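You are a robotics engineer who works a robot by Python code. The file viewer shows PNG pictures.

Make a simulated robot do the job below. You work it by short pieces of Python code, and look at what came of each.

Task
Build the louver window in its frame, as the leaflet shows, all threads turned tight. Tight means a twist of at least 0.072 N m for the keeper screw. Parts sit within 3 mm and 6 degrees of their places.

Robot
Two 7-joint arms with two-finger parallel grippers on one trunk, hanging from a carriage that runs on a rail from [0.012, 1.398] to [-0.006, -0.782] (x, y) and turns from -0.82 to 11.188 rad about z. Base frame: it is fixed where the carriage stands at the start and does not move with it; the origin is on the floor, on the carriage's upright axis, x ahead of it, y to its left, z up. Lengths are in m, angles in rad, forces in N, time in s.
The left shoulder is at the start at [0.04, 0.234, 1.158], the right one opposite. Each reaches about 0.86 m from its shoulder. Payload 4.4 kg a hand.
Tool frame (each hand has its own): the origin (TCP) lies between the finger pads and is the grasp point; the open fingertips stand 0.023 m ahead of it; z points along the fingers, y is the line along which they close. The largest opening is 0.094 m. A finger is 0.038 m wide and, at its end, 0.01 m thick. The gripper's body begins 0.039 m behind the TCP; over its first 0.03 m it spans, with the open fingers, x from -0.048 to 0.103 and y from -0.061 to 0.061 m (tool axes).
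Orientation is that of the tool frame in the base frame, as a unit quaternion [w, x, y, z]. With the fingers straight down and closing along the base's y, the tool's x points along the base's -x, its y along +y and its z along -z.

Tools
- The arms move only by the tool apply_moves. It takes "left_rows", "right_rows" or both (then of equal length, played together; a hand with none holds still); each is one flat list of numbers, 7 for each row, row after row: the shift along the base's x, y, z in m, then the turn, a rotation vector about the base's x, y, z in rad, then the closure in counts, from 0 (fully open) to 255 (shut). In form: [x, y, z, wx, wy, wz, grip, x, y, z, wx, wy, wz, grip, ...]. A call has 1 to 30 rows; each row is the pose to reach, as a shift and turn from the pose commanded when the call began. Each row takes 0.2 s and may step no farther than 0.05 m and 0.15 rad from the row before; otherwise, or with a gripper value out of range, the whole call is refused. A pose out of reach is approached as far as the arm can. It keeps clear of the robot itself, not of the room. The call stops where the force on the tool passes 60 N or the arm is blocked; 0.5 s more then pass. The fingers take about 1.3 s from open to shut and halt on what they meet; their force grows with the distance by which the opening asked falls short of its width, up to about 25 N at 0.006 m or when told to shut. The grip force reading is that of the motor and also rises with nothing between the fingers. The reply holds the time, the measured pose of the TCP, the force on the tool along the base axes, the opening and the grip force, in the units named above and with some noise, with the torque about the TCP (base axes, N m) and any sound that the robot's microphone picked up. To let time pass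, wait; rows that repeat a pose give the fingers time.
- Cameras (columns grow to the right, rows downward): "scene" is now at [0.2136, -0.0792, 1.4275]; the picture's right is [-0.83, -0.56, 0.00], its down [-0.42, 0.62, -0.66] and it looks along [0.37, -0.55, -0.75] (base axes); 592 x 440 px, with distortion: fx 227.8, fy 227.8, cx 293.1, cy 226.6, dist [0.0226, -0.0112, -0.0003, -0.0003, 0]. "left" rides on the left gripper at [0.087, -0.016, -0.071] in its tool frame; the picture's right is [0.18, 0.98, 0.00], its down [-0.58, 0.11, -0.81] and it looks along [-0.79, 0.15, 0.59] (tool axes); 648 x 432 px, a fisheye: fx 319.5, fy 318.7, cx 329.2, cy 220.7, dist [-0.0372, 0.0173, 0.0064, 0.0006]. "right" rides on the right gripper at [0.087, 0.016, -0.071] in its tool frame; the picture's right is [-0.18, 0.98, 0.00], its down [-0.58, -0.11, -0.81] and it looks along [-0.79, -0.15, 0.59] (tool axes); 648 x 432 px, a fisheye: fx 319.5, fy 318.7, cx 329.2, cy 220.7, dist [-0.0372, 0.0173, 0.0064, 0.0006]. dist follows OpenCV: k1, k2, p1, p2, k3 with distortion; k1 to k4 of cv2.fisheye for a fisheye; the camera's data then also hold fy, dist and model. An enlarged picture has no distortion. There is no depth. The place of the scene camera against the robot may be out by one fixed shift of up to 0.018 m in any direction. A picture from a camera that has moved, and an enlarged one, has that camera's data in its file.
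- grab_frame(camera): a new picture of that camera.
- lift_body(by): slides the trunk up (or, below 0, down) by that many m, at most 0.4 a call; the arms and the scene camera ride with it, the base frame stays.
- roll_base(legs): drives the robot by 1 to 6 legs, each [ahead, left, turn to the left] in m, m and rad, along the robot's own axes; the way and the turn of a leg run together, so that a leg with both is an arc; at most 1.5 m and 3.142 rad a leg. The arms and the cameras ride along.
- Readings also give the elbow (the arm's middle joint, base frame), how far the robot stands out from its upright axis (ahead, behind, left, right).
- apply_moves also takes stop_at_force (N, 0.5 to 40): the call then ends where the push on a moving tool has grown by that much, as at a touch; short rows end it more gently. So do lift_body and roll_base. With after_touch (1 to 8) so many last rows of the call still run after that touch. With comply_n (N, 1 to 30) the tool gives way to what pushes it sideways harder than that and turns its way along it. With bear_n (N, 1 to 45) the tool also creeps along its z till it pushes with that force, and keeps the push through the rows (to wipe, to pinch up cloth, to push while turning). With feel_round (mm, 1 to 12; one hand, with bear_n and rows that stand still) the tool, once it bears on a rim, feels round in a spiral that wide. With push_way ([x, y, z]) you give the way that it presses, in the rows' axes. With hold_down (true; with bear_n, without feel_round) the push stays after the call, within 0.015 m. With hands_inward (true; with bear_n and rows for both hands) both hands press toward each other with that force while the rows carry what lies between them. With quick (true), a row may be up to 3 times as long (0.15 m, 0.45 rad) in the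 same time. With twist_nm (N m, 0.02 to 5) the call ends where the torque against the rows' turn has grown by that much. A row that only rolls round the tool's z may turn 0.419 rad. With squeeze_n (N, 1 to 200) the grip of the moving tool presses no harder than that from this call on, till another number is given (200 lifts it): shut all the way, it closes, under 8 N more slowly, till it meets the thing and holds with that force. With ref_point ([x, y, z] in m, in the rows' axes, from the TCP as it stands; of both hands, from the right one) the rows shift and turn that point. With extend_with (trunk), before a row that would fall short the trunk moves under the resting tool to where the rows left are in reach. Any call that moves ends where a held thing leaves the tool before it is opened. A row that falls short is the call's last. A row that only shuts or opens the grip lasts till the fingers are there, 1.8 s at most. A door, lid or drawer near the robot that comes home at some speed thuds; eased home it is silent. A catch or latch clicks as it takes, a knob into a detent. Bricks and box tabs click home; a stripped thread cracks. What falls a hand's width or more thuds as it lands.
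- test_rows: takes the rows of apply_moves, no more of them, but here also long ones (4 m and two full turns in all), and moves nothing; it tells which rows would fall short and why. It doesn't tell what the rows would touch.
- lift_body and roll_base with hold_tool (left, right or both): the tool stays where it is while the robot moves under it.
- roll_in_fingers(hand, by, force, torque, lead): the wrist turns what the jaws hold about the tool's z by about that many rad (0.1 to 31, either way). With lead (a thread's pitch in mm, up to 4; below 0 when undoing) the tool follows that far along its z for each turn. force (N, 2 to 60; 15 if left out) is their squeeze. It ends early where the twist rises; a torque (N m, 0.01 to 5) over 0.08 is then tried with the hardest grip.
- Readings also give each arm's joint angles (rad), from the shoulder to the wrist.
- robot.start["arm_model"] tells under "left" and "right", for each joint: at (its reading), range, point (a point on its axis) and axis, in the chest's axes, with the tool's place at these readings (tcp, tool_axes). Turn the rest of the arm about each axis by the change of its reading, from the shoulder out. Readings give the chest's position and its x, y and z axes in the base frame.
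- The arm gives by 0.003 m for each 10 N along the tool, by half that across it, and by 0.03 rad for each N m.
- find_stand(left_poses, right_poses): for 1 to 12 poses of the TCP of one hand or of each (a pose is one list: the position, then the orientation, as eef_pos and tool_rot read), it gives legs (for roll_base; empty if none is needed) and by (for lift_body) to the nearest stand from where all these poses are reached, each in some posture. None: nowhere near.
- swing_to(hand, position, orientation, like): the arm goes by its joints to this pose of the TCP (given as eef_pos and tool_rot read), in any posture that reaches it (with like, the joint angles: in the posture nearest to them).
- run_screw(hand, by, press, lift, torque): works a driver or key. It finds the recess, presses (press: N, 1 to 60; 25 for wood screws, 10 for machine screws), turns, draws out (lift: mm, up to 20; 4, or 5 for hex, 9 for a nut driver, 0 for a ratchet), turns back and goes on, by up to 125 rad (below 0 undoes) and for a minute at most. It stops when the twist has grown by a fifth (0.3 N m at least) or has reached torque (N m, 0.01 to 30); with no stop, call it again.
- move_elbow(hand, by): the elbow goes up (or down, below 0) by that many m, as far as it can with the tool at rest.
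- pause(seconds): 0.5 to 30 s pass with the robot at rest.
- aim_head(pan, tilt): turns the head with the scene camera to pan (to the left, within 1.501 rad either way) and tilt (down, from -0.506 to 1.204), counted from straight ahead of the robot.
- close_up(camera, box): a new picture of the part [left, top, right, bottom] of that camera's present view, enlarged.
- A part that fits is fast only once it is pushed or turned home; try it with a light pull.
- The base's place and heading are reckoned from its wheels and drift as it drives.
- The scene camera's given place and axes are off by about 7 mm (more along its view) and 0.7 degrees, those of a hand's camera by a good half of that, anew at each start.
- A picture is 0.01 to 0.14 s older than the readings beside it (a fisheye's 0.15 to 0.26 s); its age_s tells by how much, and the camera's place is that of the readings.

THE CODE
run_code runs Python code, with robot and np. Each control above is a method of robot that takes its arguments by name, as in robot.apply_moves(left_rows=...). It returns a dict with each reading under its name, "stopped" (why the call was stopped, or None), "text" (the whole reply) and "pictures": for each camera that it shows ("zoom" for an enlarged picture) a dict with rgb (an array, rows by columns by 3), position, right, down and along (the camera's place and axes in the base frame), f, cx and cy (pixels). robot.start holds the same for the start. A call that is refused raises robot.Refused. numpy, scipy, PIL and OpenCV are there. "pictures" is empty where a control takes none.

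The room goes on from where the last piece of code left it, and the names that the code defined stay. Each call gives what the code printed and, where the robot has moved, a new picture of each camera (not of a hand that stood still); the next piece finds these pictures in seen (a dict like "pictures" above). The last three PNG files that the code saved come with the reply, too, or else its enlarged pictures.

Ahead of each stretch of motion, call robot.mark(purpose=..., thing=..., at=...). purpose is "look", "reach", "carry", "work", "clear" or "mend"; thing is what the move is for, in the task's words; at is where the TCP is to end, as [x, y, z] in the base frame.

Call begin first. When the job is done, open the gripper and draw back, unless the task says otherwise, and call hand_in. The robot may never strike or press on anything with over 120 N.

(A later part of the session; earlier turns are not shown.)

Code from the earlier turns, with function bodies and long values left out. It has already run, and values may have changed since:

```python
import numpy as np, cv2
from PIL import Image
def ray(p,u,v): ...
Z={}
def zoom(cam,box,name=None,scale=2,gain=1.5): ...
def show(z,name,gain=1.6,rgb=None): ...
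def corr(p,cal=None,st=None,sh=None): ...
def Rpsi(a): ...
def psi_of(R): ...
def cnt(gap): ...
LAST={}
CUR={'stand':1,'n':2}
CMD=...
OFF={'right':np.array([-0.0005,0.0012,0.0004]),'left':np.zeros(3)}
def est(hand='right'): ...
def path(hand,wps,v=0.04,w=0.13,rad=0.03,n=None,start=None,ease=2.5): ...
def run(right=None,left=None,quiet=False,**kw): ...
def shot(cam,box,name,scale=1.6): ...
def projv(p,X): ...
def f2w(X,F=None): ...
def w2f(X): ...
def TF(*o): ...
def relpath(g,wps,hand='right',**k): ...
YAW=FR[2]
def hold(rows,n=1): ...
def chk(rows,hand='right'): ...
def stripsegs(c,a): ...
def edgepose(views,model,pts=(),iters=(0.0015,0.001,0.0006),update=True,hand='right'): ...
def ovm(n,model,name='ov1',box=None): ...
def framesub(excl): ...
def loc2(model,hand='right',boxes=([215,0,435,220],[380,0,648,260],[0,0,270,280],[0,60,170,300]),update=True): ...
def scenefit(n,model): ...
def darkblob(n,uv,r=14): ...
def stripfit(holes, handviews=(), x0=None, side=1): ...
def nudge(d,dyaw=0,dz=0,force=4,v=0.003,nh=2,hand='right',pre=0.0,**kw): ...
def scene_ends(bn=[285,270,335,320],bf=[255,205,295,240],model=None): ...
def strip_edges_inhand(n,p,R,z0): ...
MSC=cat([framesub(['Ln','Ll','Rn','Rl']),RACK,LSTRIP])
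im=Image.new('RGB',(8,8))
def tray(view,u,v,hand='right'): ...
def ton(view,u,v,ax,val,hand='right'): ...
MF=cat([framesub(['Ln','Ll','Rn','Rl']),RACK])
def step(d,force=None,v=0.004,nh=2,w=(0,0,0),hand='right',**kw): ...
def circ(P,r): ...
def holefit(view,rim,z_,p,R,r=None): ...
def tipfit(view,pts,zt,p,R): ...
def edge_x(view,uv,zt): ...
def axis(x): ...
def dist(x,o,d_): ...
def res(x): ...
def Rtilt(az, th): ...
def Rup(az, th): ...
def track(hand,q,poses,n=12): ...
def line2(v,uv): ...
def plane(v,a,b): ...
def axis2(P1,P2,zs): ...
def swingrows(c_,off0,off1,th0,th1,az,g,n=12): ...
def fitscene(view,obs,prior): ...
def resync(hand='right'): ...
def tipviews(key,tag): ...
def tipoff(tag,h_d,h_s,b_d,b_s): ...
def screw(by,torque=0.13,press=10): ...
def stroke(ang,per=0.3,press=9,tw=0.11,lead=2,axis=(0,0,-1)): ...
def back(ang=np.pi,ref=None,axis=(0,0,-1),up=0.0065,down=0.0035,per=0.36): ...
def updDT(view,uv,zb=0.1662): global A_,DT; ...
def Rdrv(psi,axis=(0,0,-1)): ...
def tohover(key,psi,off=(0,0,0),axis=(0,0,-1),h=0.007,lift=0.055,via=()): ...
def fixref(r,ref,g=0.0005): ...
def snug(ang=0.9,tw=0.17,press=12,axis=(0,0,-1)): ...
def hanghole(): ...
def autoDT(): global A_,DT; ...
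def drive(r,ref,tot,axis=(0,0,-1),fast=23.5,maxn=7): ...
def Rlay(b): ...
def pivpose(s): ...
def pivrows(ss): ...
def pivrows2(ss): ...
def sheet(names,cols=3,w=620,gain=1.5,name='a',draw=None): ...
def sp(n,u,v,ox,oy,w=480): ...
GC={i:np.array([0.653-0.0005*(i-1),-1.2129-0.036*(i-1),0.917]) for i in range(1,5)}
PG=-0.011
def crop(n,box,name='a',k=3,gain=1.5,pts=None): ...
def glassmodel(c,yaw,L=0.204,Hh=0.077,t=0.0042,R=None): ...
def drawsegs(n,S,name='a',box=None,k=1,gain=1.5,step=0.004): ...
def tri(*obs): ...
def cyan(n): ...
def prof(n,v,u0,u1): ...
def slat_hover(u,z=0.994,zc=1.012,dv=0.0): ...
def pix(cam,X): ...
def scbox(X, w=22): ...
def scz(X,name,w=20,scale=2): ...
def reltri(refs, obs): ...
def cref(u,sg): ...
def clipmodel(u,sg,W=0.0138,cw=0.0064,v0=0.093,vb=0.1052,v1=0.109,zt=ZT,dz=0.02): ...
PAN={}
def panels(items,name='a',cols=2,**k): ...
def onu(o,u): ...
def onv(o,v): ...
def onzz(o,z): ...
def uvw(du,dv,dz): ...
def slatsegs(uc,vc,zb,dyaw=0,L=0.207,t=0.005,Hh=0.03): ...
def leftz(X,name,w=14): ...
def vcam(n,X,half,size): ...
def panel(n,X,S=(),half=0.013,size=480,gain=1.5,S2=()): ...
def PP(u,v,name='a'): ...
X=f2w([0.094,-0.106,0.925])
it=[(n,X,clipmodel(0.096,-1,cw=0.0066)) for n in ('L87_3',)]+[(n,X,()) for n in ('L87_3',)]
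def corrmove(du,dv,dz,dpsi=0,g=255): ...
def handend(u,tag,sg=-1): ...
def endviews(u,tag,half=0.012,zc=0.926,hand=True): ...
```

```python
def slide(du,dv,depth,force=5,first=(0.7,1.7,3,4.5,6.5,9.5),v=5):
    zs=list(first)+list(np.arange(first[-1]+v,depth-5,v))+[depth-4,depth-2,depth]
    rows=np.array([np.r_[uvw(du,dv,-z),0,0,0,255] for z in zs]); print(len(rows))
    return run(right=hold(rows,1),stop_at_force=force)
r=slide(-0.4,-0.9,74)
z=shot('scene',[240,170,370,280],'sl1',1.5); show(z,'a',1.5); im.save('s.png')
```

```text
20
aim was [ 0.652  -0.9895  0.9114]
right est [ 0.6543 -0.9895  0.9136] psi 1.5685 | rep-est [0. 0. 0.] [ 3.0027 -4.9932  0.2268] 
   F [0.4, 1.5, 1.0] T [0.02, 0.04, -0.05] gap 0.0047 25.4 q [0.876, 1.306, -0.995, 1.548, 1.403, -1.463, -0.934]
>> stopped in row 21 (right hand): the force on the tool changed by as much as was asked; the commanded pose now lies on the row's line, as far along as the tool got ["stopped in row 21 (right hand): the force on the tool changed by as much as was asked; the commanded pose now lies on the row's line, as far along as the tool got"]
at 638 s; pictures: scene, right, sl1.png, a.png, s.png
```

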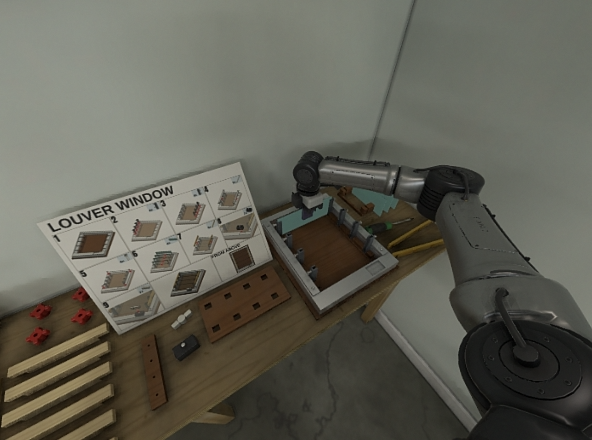

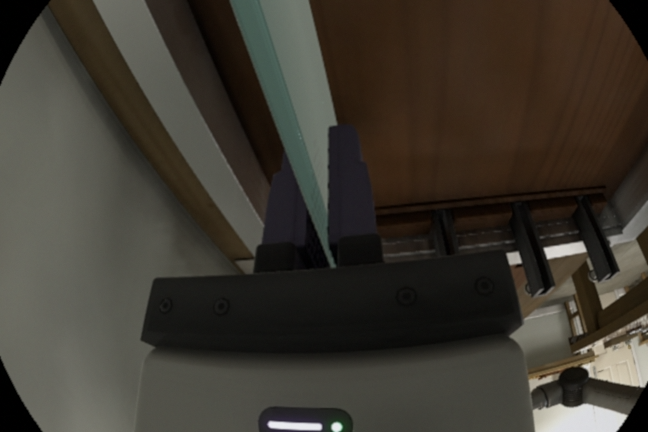

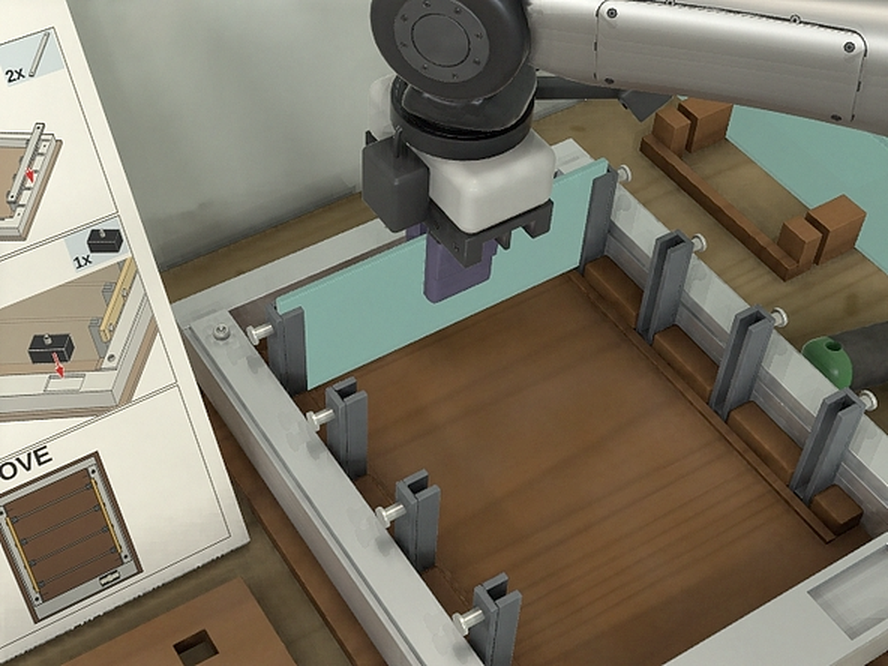

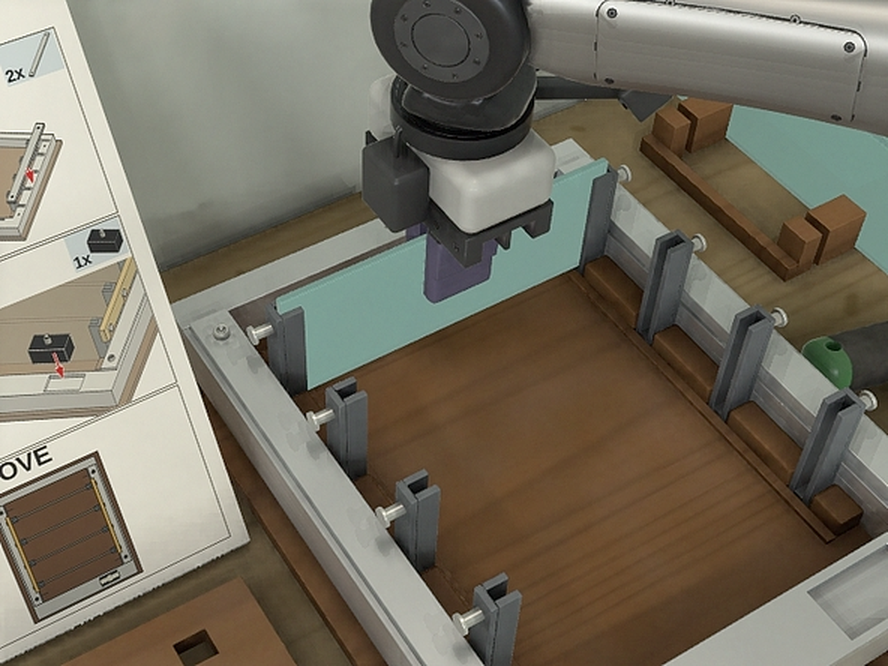

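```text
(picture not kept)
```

```python
def seatviews(u,tag):
    shot('scene',[230,170,410,330],'sc_b',1.0); scenefit('sc_b',MSC); it=[]
    for sg,nm,zc in ((1,'L',0.926),(-1,'R',0.926),(-1,'Rb',0.853)):
        X=f2w([u,sg*(0.102 if zc>0.9 else 0.093),zc]); scz(X,tag+nm,14,1.0); it.append((tag+nm,X,()))
    for sg,nm,zc in ((1,'l',0.926),(-1,'r',0.926),(-1,'rb',0.853)):
        X=f2w([u,sg*(0.102 if zc>0.9 else 0.093),zc]); leftz(X,tag+nm); it.append((tag+nm,X,()))
    im.save('s.png'); im.save('s2.png'); panels(it,'a',half=0.018,cols=3,size=400,gain=1.8)
seatviews(0.096,'f1')
```

```text
scene n 659 med px 0.11635500249757749 [-1.2286 -1.7369  0.5175 -3.213   2.289  -0.8446]
at 638 s; pictures: s.png, s2.png, a.png
```

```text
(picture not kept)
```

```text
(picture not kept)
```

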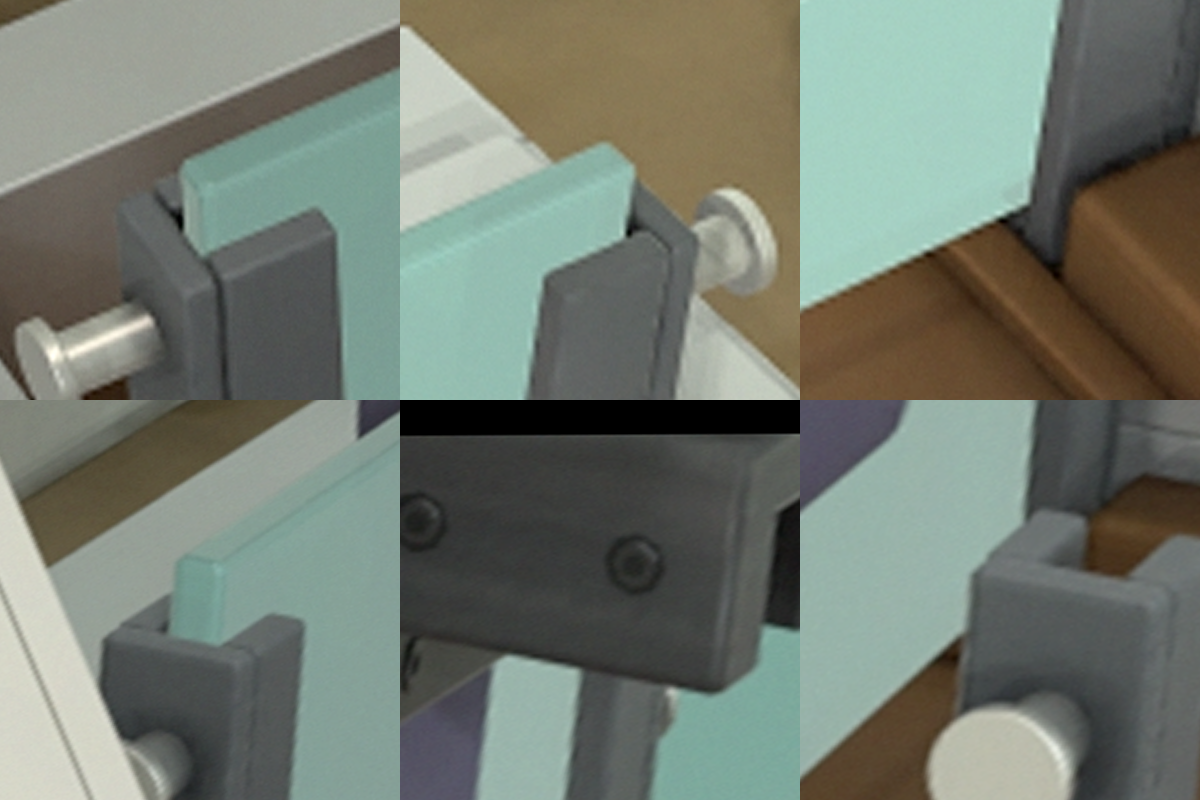

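```python
g18=cnt(0.019)
def next_slat(i,prev,zc=0.985,dy=0.0,dx=0.0):
    e,Re=est('right')
    robot.mark(purpose='clear',thing=prev,at=[float(e[0]),float(e[1]),0.962])
    run(right=relpath(g18,[(np.r_[e[:2],0.962],None,g18)],v=0.03,ease=1.5))
    t=np.r_[GC[i][0]+dx,GC[i][1]+dy,0.900]
    robot.mark(purpose='reach',thing='glass slat %d'%i,at=list(map(float,t)))
    e,Re=est('right'); a=e+(t-e)*0.08; a[2]=zc
    wps=[(a,Rpsi(np.pi/2-0.08),g18),(np.r_[t[:2],zc],Rpsi(PG),g18),(np.r_[t[:2],0.945],None,g18),(t,None,g18)]
    rows=hold(path('right',wps,v=0.032,w=0.14,rad=0.014,ease=3),2); print(np.round(np.c_[rows[:,:3]+e,rows[:,5]],4)[-9:]); chk(rows)
    return run(right=rows)
OFF['right']=np.zeros(3); CMD['right'][0]=np.array([0.6528,-0.9893,0.9136])
r=next_slat(2,'glass slat 1',dy=-0.0008,dx=-0.001)
z=shot('right',[110,0,550,300],'gs2b',1.5); show(z,'a',1.5); im.save('s.png')
```

```text
right est [ 0.6528 -0.9893  0.962 ] psi 1.5685 | rep-est [-1.4785  0.7352 -1.5908] [ 3.9981 -3.7276 -0.6613] 
   F [-0.3, 0.0, -0.4] T [-0.02, -0.04, 0.0] gap 0.0185 0.0 q [0.935, 1.33, -0.953, 1.588, 1.429, -1.566, -0.922]
[[ 0.6517 -1.2034  0.985  -1.2893]
 [ 0.6516 -1.2257  0.985  -1.4293]
 [ 0.6515 -1.2478  0.9794 -1.5677]
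 [ 0.6515 -1.2497  0.9477 -1.5795]
 [ 0.6515 -1.2497  0.9211 -1.5795]
 [ 0.6515 -1.2497  0.9052 -1.5795]
 [ 0.6515 -1.2497  0.9    -1.5795]
 [ 0.6515 -1.2497  0.9    -1.5795]
 [ 0.6515 -1.2497  0.9    -1.5795]]
19 every row is in reach
right est [ 0.6515 -1.2497  0.9   ] psi -0.0110 | rep-est [ 0.4297 -1.484   0.8173] [-2.4598 -3.172   5.1305] 
   F [-0.6, -1.1, -0.5] T [-0.04, 0.03, -0.01] gap 0.0185 0.0 q [0.721, 1.445, -0.953, 0.949, 1.625, -1.328, -0.093]
at 644 s; pictures: scene, right, gs2b.png, a.png, s.png
```

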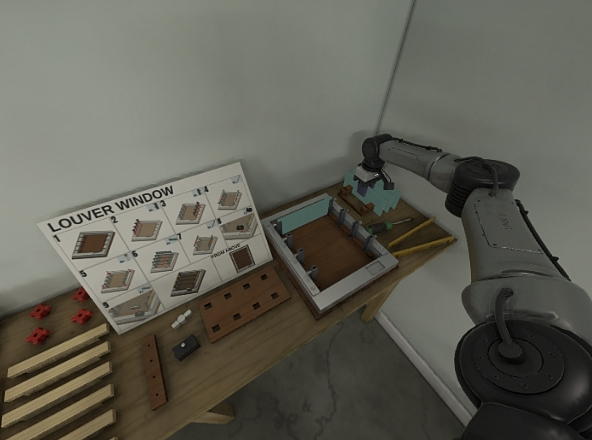

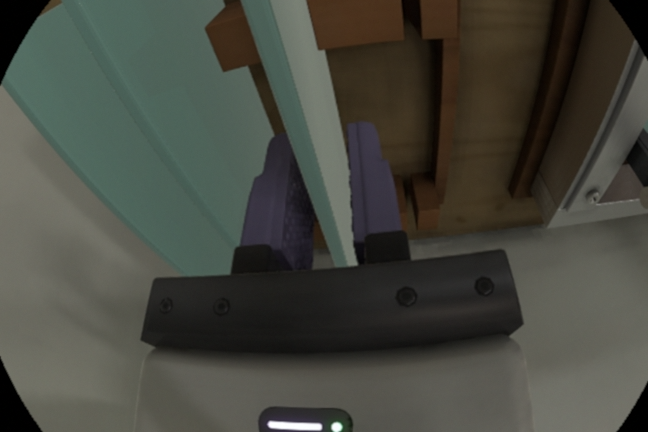

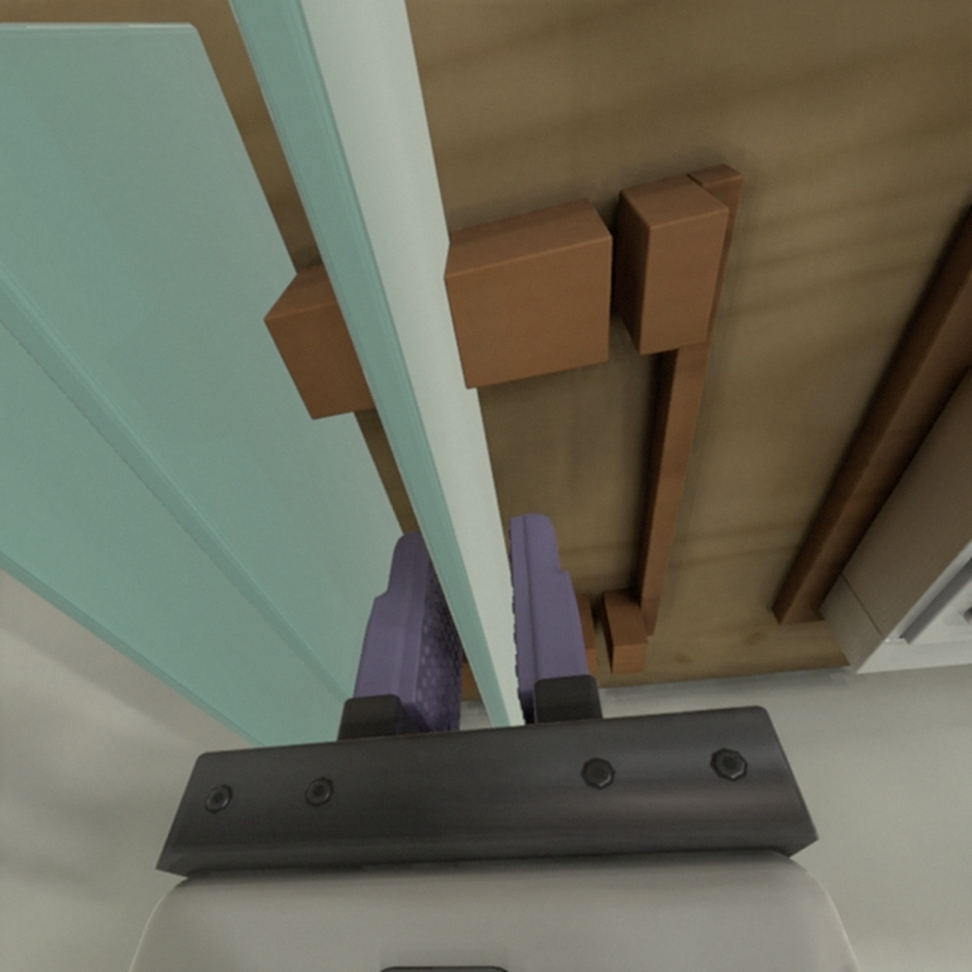

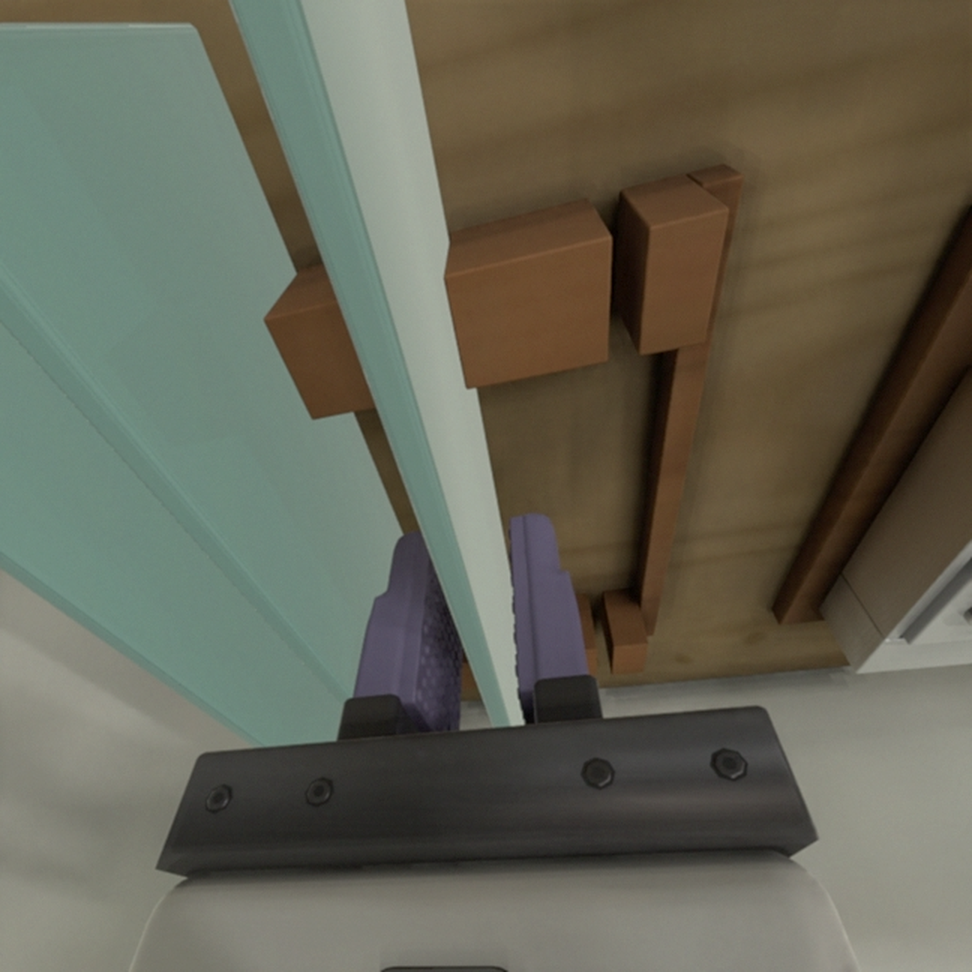

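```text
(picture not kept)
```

```python
def slatoff(n,top,bot=(),zt=-0.016):
    print('top -y edge',[np.round(ton(n,u,v,2,zt)*1000,1).tolist() for u,v in top])
    print('bottom +y edge',[np.round(ton(n,u,v,2,0.061)*1000,1).tolist() for u,v in bot])
slatoff('gs1c',[(202,0),(357,400),(440,620)],[(395,0),(440,220),(478,420)])
slatoff('gs2b',[(229,0),(374,400),(492,725)],[(405,0),(447,230),(484,420)])
print(ton('gs2b',192,28,2,0.061)*1000, ton('gs1c',172,10,2,0.061)*1000)
```

```text
top -y edge [[94.7, -2.1, -16.0], [67.5, -2.4, -16.0], [27.1, -3.3, -16.0]]
bottom +y edge [[95.2, 3.1, 61.0], [67.9, 3.4, 61.0], [24.9, 3.1, 61.0]]
top -y edge [[94.3, -0.3, -16.0], [67.1, -0.4, -16.0], [-17.0, -0.9, -16.0]]
bottom +y edge [[94.8, 4.7, 61.0], [66.1, 4.5, 61.0], [24.6, 4.8, 61.0]]
[ 99.0593 -32.0231  61.    ] [101.2455 -34.0904  61.    ]
at 644 s; pictures: none, as the robot has not moved
```

```python
rows=np.array([[0.0025,0.0014,0,0,0,0,g18+10],[0.0025,0.0014,0,0,0,0,255]],float)
r=run(right=hold(rows,1))
z=shot('right',[0,60,170,300],'gs2c',1.5)
X=est()[0]+est()[1]@np.array([0.1,0,0.061]); 
im.save('s.png'); im.save('s2.png'); show(z,'a',1.6)
```

```text
right est [ 0.654  -1.2483  0.9   ] psi -0.0110 | rep-est [-0.9221 -0.7121 -0.3915] [-2.3103 -1.9483  1.2389] 
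   F [-0.5, -0.5, 0.8] T [-0.03, -0.01, 0.04] gap 0.005 24.8 q [0.728, 1.436, -0.951, 0.942, 1.616, -1.332, -0.087]
at 645 s; pictures: scene, right, s.png, s2.png, a.png
```

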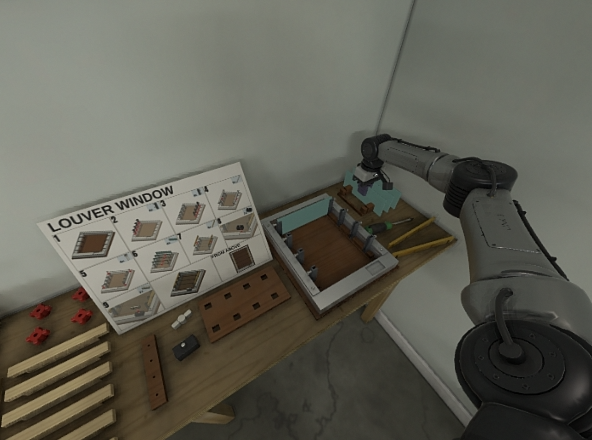

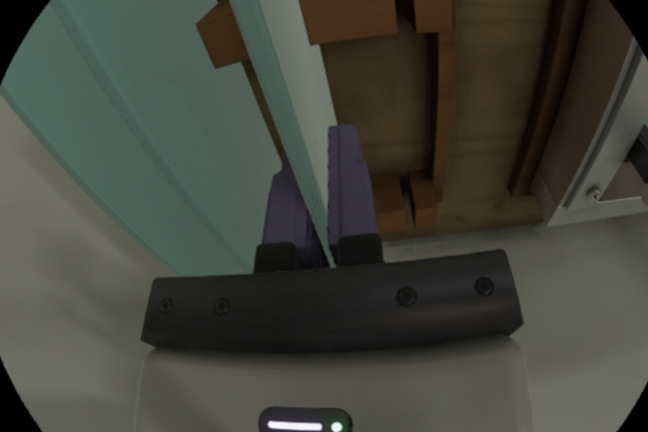

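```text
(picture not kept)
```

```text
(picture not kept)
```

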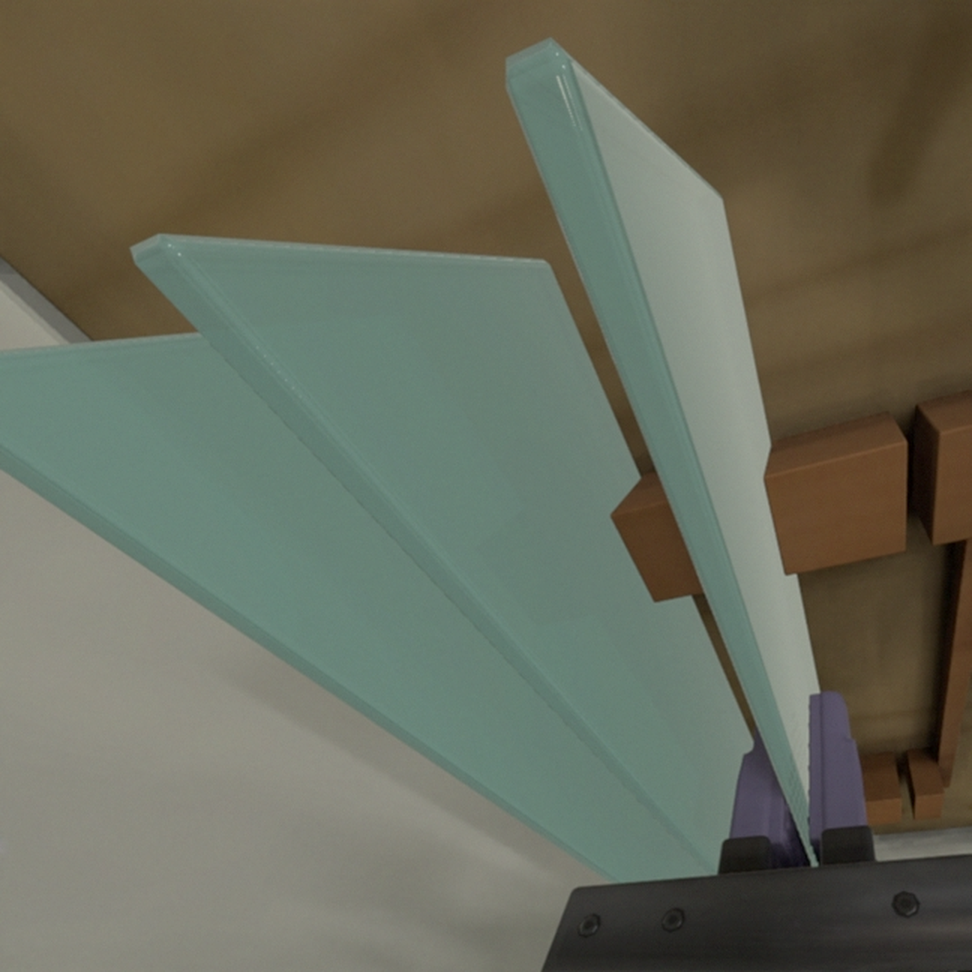

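```python
print('slat1',ton('L87_3',485*1.6,140*1.6,2,0.061)*1000,'slat2',ton('gs2c',722,200,2,0.061)*1000)
def slat_hover(u,z=0.989,zc=1.012,du=-0.0017,dv=0.0,dps=0.011):
    e,Re=est('right'); t=f2w([u+du,dv,z]); ps=np.pi/2+YAW+dps
    mid=t+(e-t)*0.08; mid[2]=zc
    wps=[(np.r_[e[:2],e[2]+0.03],None,255),(np.r_[e[:2],zc-0.004],None,255),(mid,Rpsi(ps-0.03),255),(t+[0,0,0.008],Rpsi(ps),255),(t,Rpsi(ps),255)]
    return hold(path('right',wps,v=0.03,w=0.12,rad=0.012,ease=3),2),t
x1=ton('L87_3',485*1.6,140*1.6,2,0.061)[0]; x2=ton('gs2c',722,200,2,0.061)[0]
dv=-0.0008+(x2-x1); print(dv)
rows,t=slat_hover(0.032,dv=dv); e,_=est('right')
print(np.round(np.c_[rows[:,:3]+e,rows[:,5]],4)[[2,3,4,5,6,-7,-6,-5,-4,-3]]); chk(rows)
robot.mark(purpose='carry',thing='glass slat 2',at=list(map(float,f2w([0.032,0,0.914]))))
r=run(right=rows)
endviews(0.032,'h2',half=0.014,zc=0.927)
```

```text
slat1 [100.4766   3.217   61.    ] slat2 [101.6055   2.5754  61.    ]
0.00032895079096976543
[[ 0.654  -1.2483  0.9434  0.    ]
 [ 0.654  -1.2483  0.9722  0.    ]
 [ 0.6538 -1.2477  1.0009  0.004 ]
 [ 0.6495 -1.2306  1.0083  0.1144]
 [ 0.645  -1.2127  1.0086  0.2295]
 [ 0.5996 -1.0342  1.0116  1.3799]
 [ 0.595  -1.0162  1.0117  1.4949]
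 [ 0.59   -0.9965  1.0038  1.566 ]
 [ 0.5876 -0.9871  0.9937  1.5795]
 [ 0.5876 -0.987   0.989   1.5795]]
23 every row is in reach
right est [ 0.5876 -0.987   0.989 ] psi 1.5685 | rep-est [-1.546  -0.3695  0.3596] [-0.4759 -6.1269 -1.3891] 
   F [0.3, 0.0, -1.3] T [0.01, 0.02, -0.04] gap 0.005 25.0 q [0.794, 1.489, -0.829, 1.855, 1.504, -1.55, -0.787]
scene n 629 med px 0.09801221872620727 [-1.4958 -1.7976  0.5801 -3.278   2.6194 -0.7731]
L89 n [40, 257, 213, 256] med 0.4435233388993677 true [ 0.588  -0.9892  0.9894] psi 1.5663 [0.0049 0.0035] -est [ 0.3613 -2.164   0.4093] -rep [ 1.9 -1.8  0. ]
tool [ 30.6901  -1.8301 989.4093] 0.008817772353111344
at 650 s; pictures: scene, right, s.png, s2.png, a.png
```

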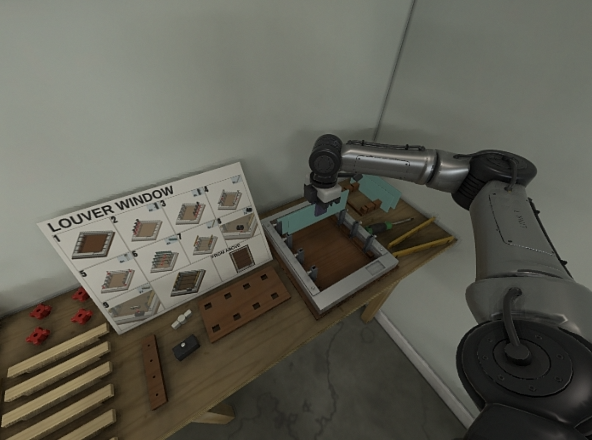

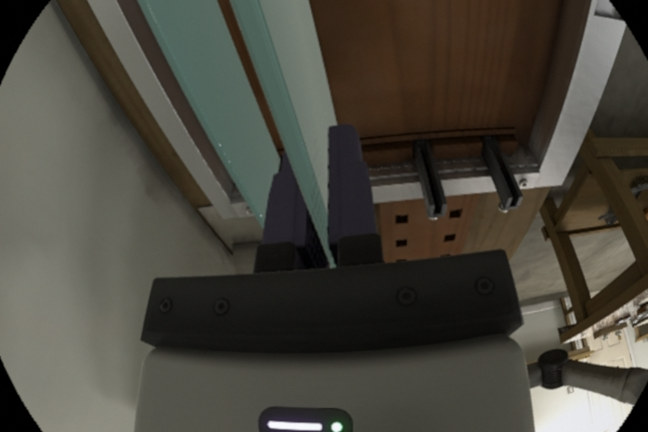

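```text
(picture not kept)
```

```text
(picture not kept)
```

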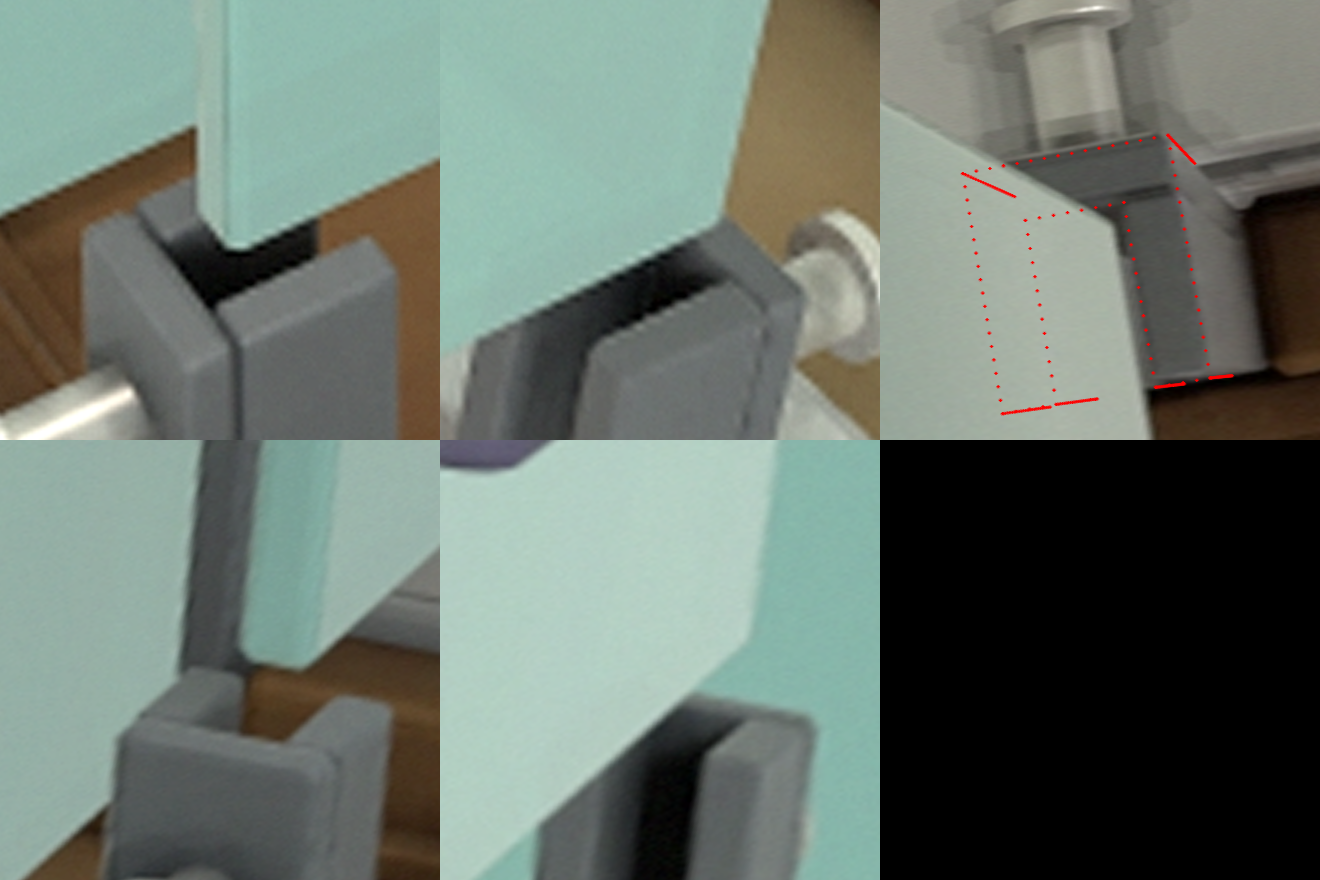

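```python
def ends(Ls,Ll,LJs,LJl,Rh,RJh,Rs=None,Rl=None):
    a,ea=TF(PP(*Ls),PP(*Ll)); b,eb=TF(PP(*LJs),PP(*LJl))
    print('L slat',a,ea,'joint',b,eb,'-> du %.2f  v-gap %.2f  dz %.2f'%(a[0]-(b[0]+3.3),b[1]-a[1],a[2]-b[2]))
    h=a[2]-b[2]
    if Rs: c,ec=TF(PP(*Rs),PP(*Rl)); print('R tri',c,ec); h=c[2]-923.2
    s=onzz(PP(*Rh),(923.2+h)/1000); j=onzz(PP(*RJh),0.9232)
    print('R slat',s,'joint',j,'-> du %.2f  v-gap %.2f dz %.2f'%(s[0]+2.5-(j[0]+3.3),s[1]-j[1],h))
ends((216,233),(277,660),(216,308),(287,744),(1115,222),(1124,197),(716,224),(748,640))
```

```text
L slat [ 28.6433 103.6849 928.8185] [1.04 1.04] joint [ 27.0667 104.7211 923.7222] [0.95 0.95] -> du -1.72  v-gap 1.04  dz 5.10
R tri [  27.1779 -102.5245  929.587 ] [0.68 0.68]
R slat [  28.7858 -103.4814  929.587 ] joint [  28.6376 -105.5366  923.2   ] -> du -0.65  v-gap 2.06 dz 6.39
at 650 s; pictures: none, as the robot has not moved
```

```python
r=corrmove(1.1,-0.3,-3.8,-0.004)
endviews(0.032,'h3',half=0.012,zc=0.926)
```

```text
right est [ 0.5887 -0.9873  0.9852] psi 1.5645 | rep-est [ 0.2622  0.3493 -1.0105] [ 0.1833 -4.4028  0.0046] 
   F [-0.1, 0.1, 0.0] T [-0.02, 0.03, 0.0] gap 0.005 25.0 q [0.789, 1.484, -0.833, 1.85, 1.497, -1.543, -0.789]
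scene n 634 med px 0.10662004270609417 [-1.4458 -1.7836  0.4668 -3.2597  2.4561 -0.7381]
L90 n [34, 217, 200, 215] med 0.48974424089475327 true [ 0.5893 -0.989   0.9854] psi 1.5659 [0.0045 0.0043] -est [ 0.6351 -1.6378  0.2231] -rep [ 0.4 -2.   1.2]
tool [ 32.0568  -1.6002 985.4231] 0.008356757486972535
at 651 s; pictures: scene, right, s.png, s2.png, a.png
```

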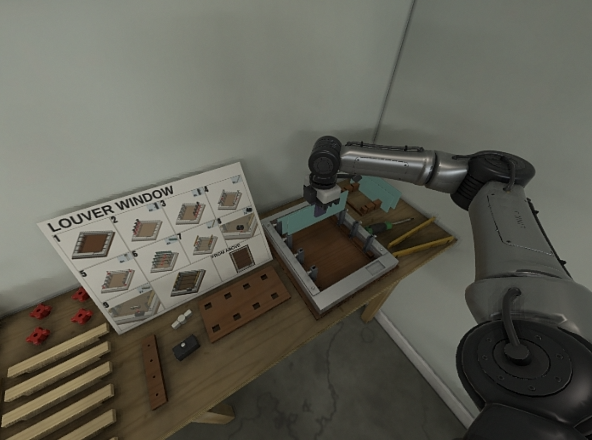

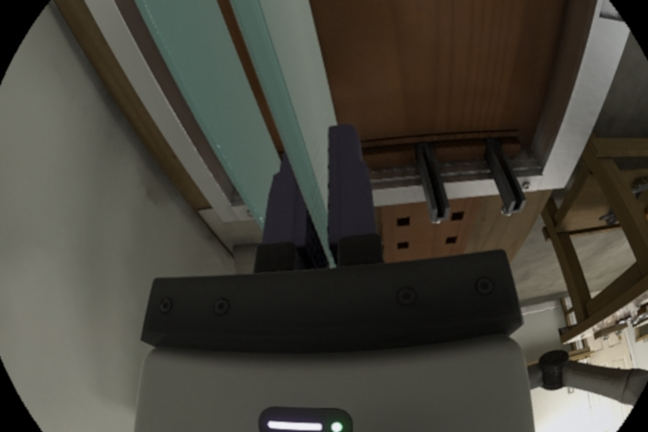

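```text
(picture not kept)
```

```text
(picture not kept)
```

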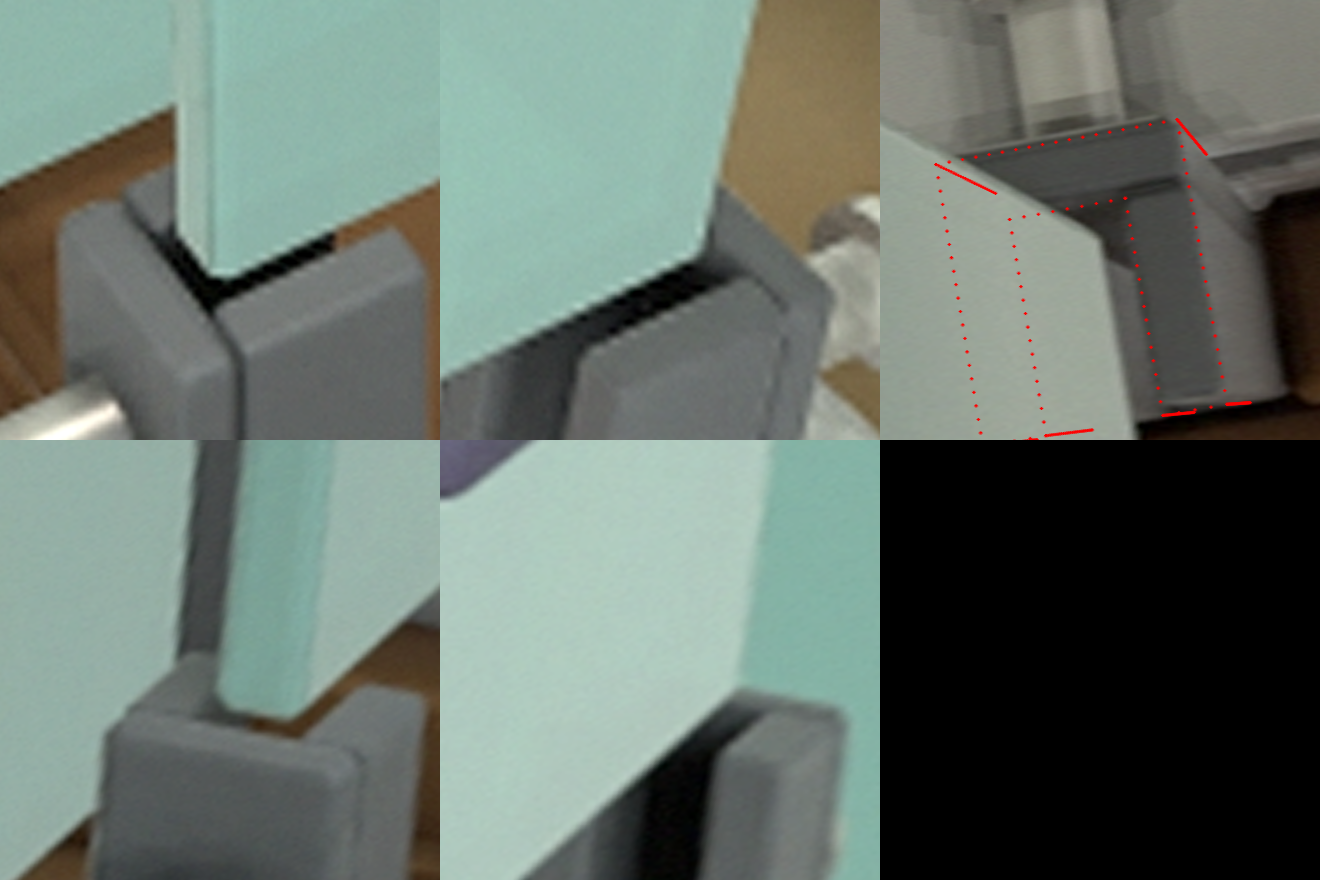

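```python
ends((200,258),(257,710),(214,312),(300,742),(1102,240),(1129,193),(700,256),(736,684))
```

```text
L slat [ 29.904  103.9732 924.7707] [1. 1.] joint [ 27.0535 104.7904 923.6783] [0.97 0.97] -> du -0.45  v-gap 0.82  dz 1.09
R tri [  28.12   -102.0304  925.7737] [0.59 0.59]
R slat [  30.1032 -102.9222  925.7737] joint [  28.454  -105.4494  923.2   ] -> du 0.85  v-gap 2.53 dz 2.57
at 651 s; pictures: none, as the robot has not moved
```

```python
def slide(du,dv,depth,force=5,first=(0.7,1.7,3,4.5,6.5,9.5),v=5,dps=0):
    zs=list(first)+list(np.arange(first[-1]+v,depth-5,v))+[depth-4,depth-2,depth]
    rows=np.array([np.r_[uvw(du,dv,-z),0,0,dps,255] for z in zs]); print(len(rows))
    return run(right=hold(rows,1),stop_at_force=force)
e0=est()[0].copy()
r=slide(-0.3,-0.7,74.5,dps=-0.003)
print('sank',(e0-est()[0])*1000)
seatviews(0.032,'f2')
```

```text
20
aim was [ 0.5884 -0.988   0.9107]
right est [ 0.5877 -0.9895  0.9132] psi 1.5615 | rep-est [0. 0. 0.] [ 2.298  -6.0214  2.1746] 
   F [0.2, 0.5, 0.1] T [0.08, -0.03, 0.0] gap 0.005 25.2 q [0.681, 1.452, -0.897, 1.812, 1.426, -1.381, -0.792]
>> stopped in row 21 (right hand): the force on the tool changed by as much as was asked; the commanded pose now lies on the row's line, as far along as the tool got ["stopped in row 21 (right hand): the force on the tool changed by as much as was asked; the commanded pose now lies on the row's line, as far along as the tool got"]
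sank [ 0.9516  2.1142 71.9983]
scene n 661 med px 0.10206631527585935 [-1.4418 -1.6933  0.5854 -3.1437  2.585  -0.7494]
at 656 s; pictures: scene, right, s.png, s2.png, a.png
```

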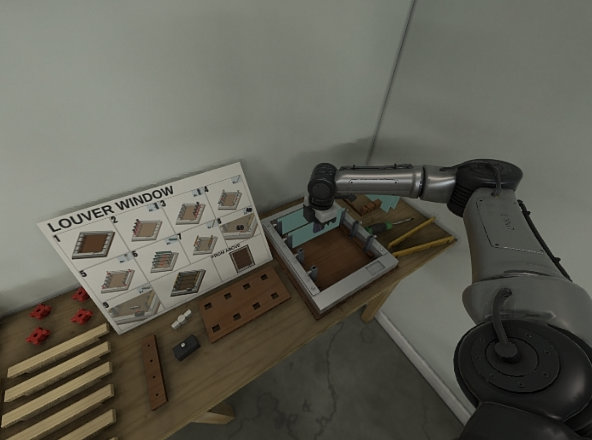

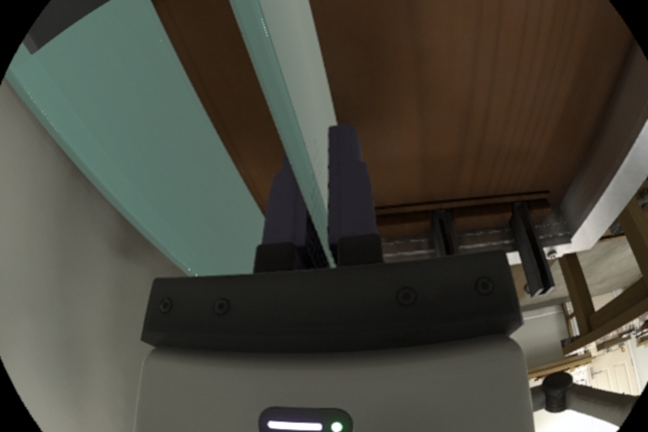

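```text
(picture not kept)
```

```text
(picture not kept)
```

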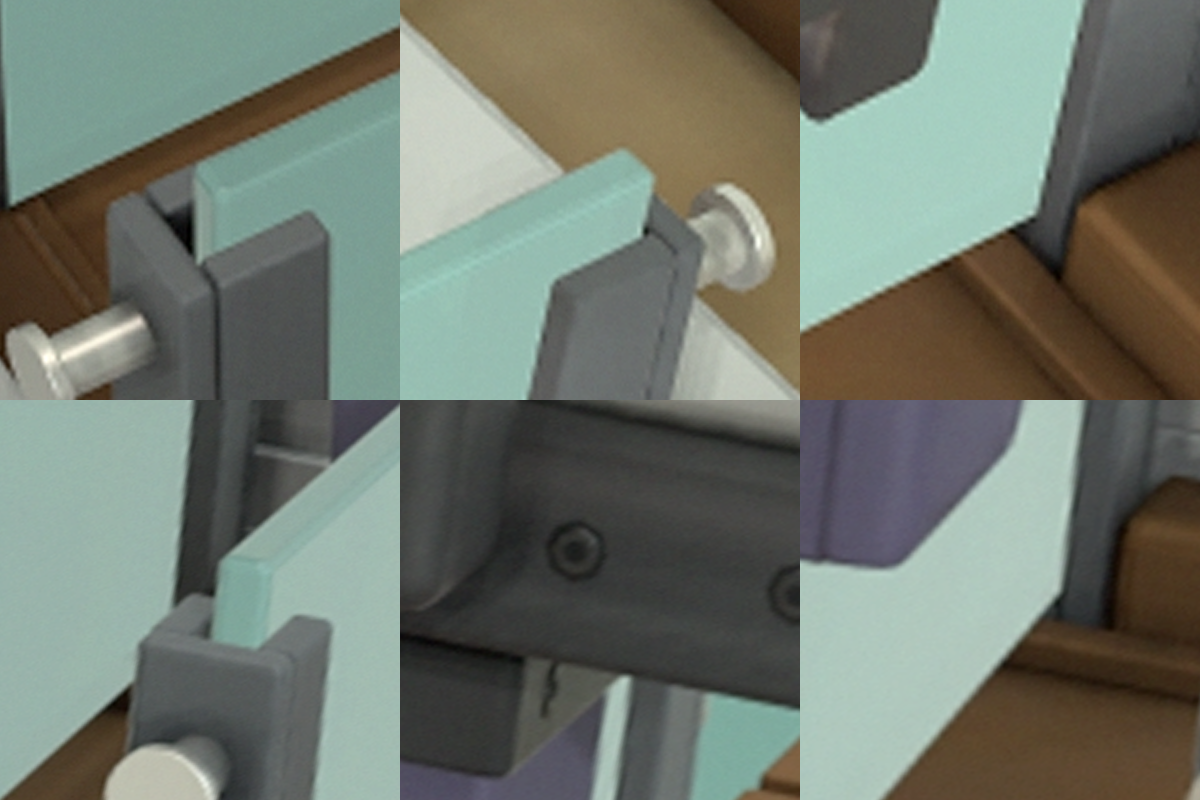

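```python
r=next_slat(3,'glass slat 2',dy=0.0005,dx=0.002)
z=shot('right',[110,0,550,300],'gs3b',1.5); show(z,'a',1.5); im.save('s.png'); im.save('s2.png')
```

```text
right est [ 0.5877 -0.9895  0.962 ] psi 1.5615 | rep-est [0.0233 0.1419 0.111 ] [ 2.3557 -6.3002  4.4323] 
   F [0.5, 0.3, -0.5] T [-0.03, 0.0, -0.02] gap 0.0184 0.0 q [0.737, 1.484, -0.843, 1.843, 1.478, -1.482, -0.792]
[[ 0.6439 -1.2393  0.985  -1.323 ]
 [ 0.6492 -1.2631  0.985  -1.4547]
 [ 0.6539 -1.2841  0.9749 -1.5707]
 [ 0.654  -1.2844  0.9449 -1.5725]
 [ 0.654  -1.2844  0.9199 -1.5725]
 [ 0.654  -1.2844  0.9049 -1.5725]
 [ 0.654  -1.2844  0.9    -1.5725]
 [ 0.654  -1.2844  0.9    -1.5725]
 [ 0.654  -1.2844  0.9    -1.5725]]
20 every row is in reach
right est [ 0.654  -1.2844  0.9   ] psi -0.0110 | rep-est [0.1316 0.2937 0.3474] [-5.7897 -1.7033 -0.4597] 
   F [-0.2, -0.6, 0.4] T [0.02, -0.01, 0.02] gap 0.0184 0.1 q [0.67, 1.372, -0.773, 0.761, 1.524, -1.391, -0.227]
at 662 s; pictures: scene, right, a.png, s.png, s2.png
```

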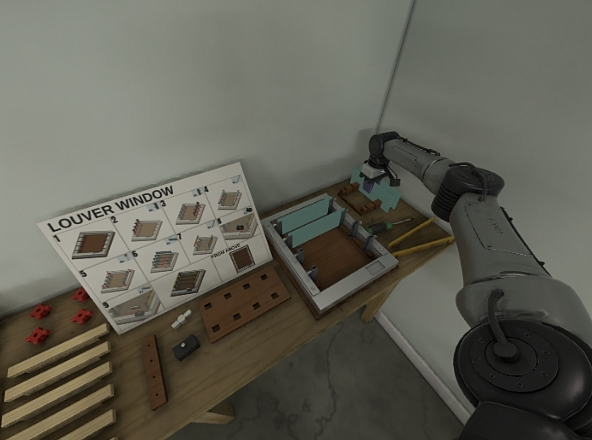

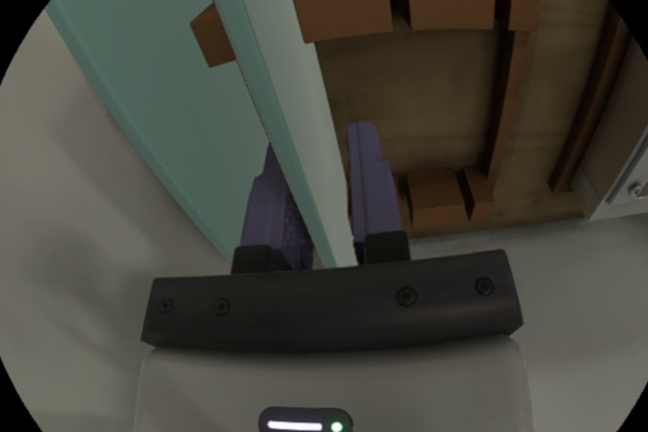

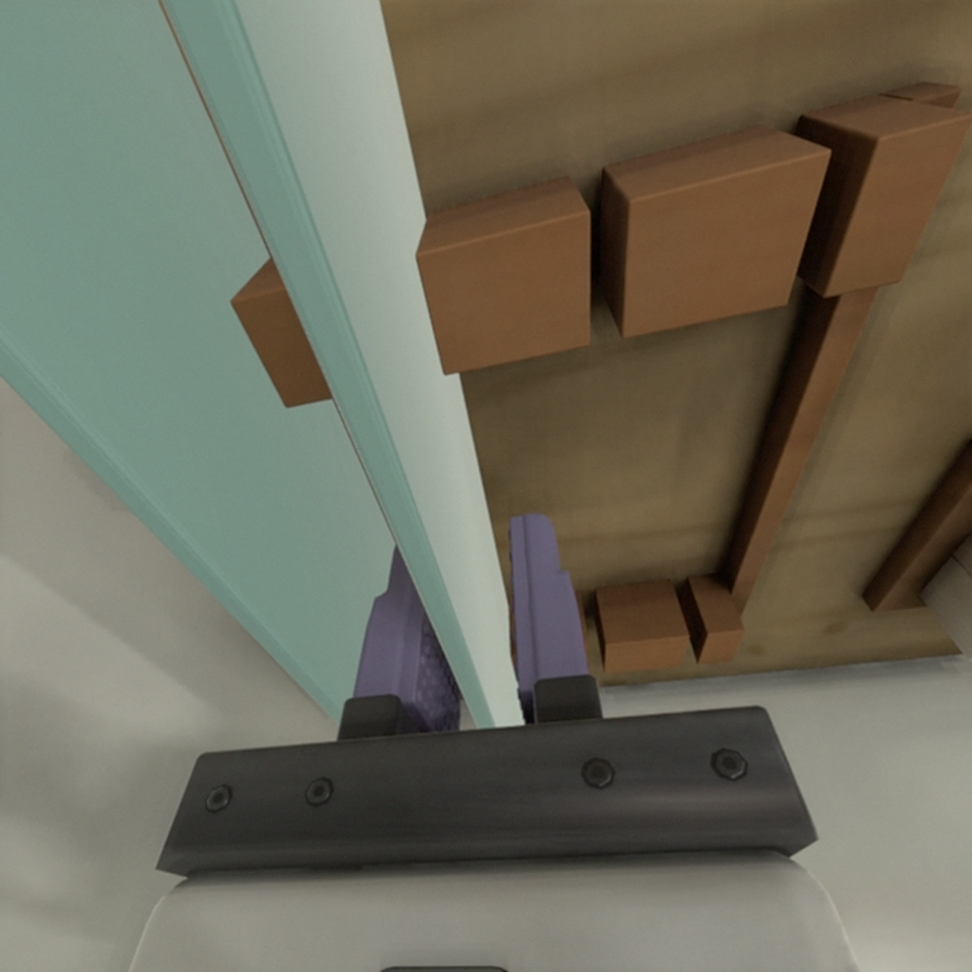

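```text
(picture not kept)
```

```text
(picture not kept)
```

```python
slatoff('gs3b',[(164,0),(334,400),(477,725)],[(380,0),(423,205),(468,410)])
z=shot('right',[0,60,170,300],'gs3c',1.5); im.save('s.png'); im.save('s2.png'); show(z,'a',1.6)
```

```text
top -y edge [[95.2, -4.8, -16.0], [68.0, -5.1, -16.0], [-16.3, -4.9, -16.0]]
bottom +y edge [[95.6, 0.6, 61.0], [70.8, 0.5, 61.0], [28.2, 0.8, 61.0]]
at 662 s; pictures: s.png, s2.png, a.png
```

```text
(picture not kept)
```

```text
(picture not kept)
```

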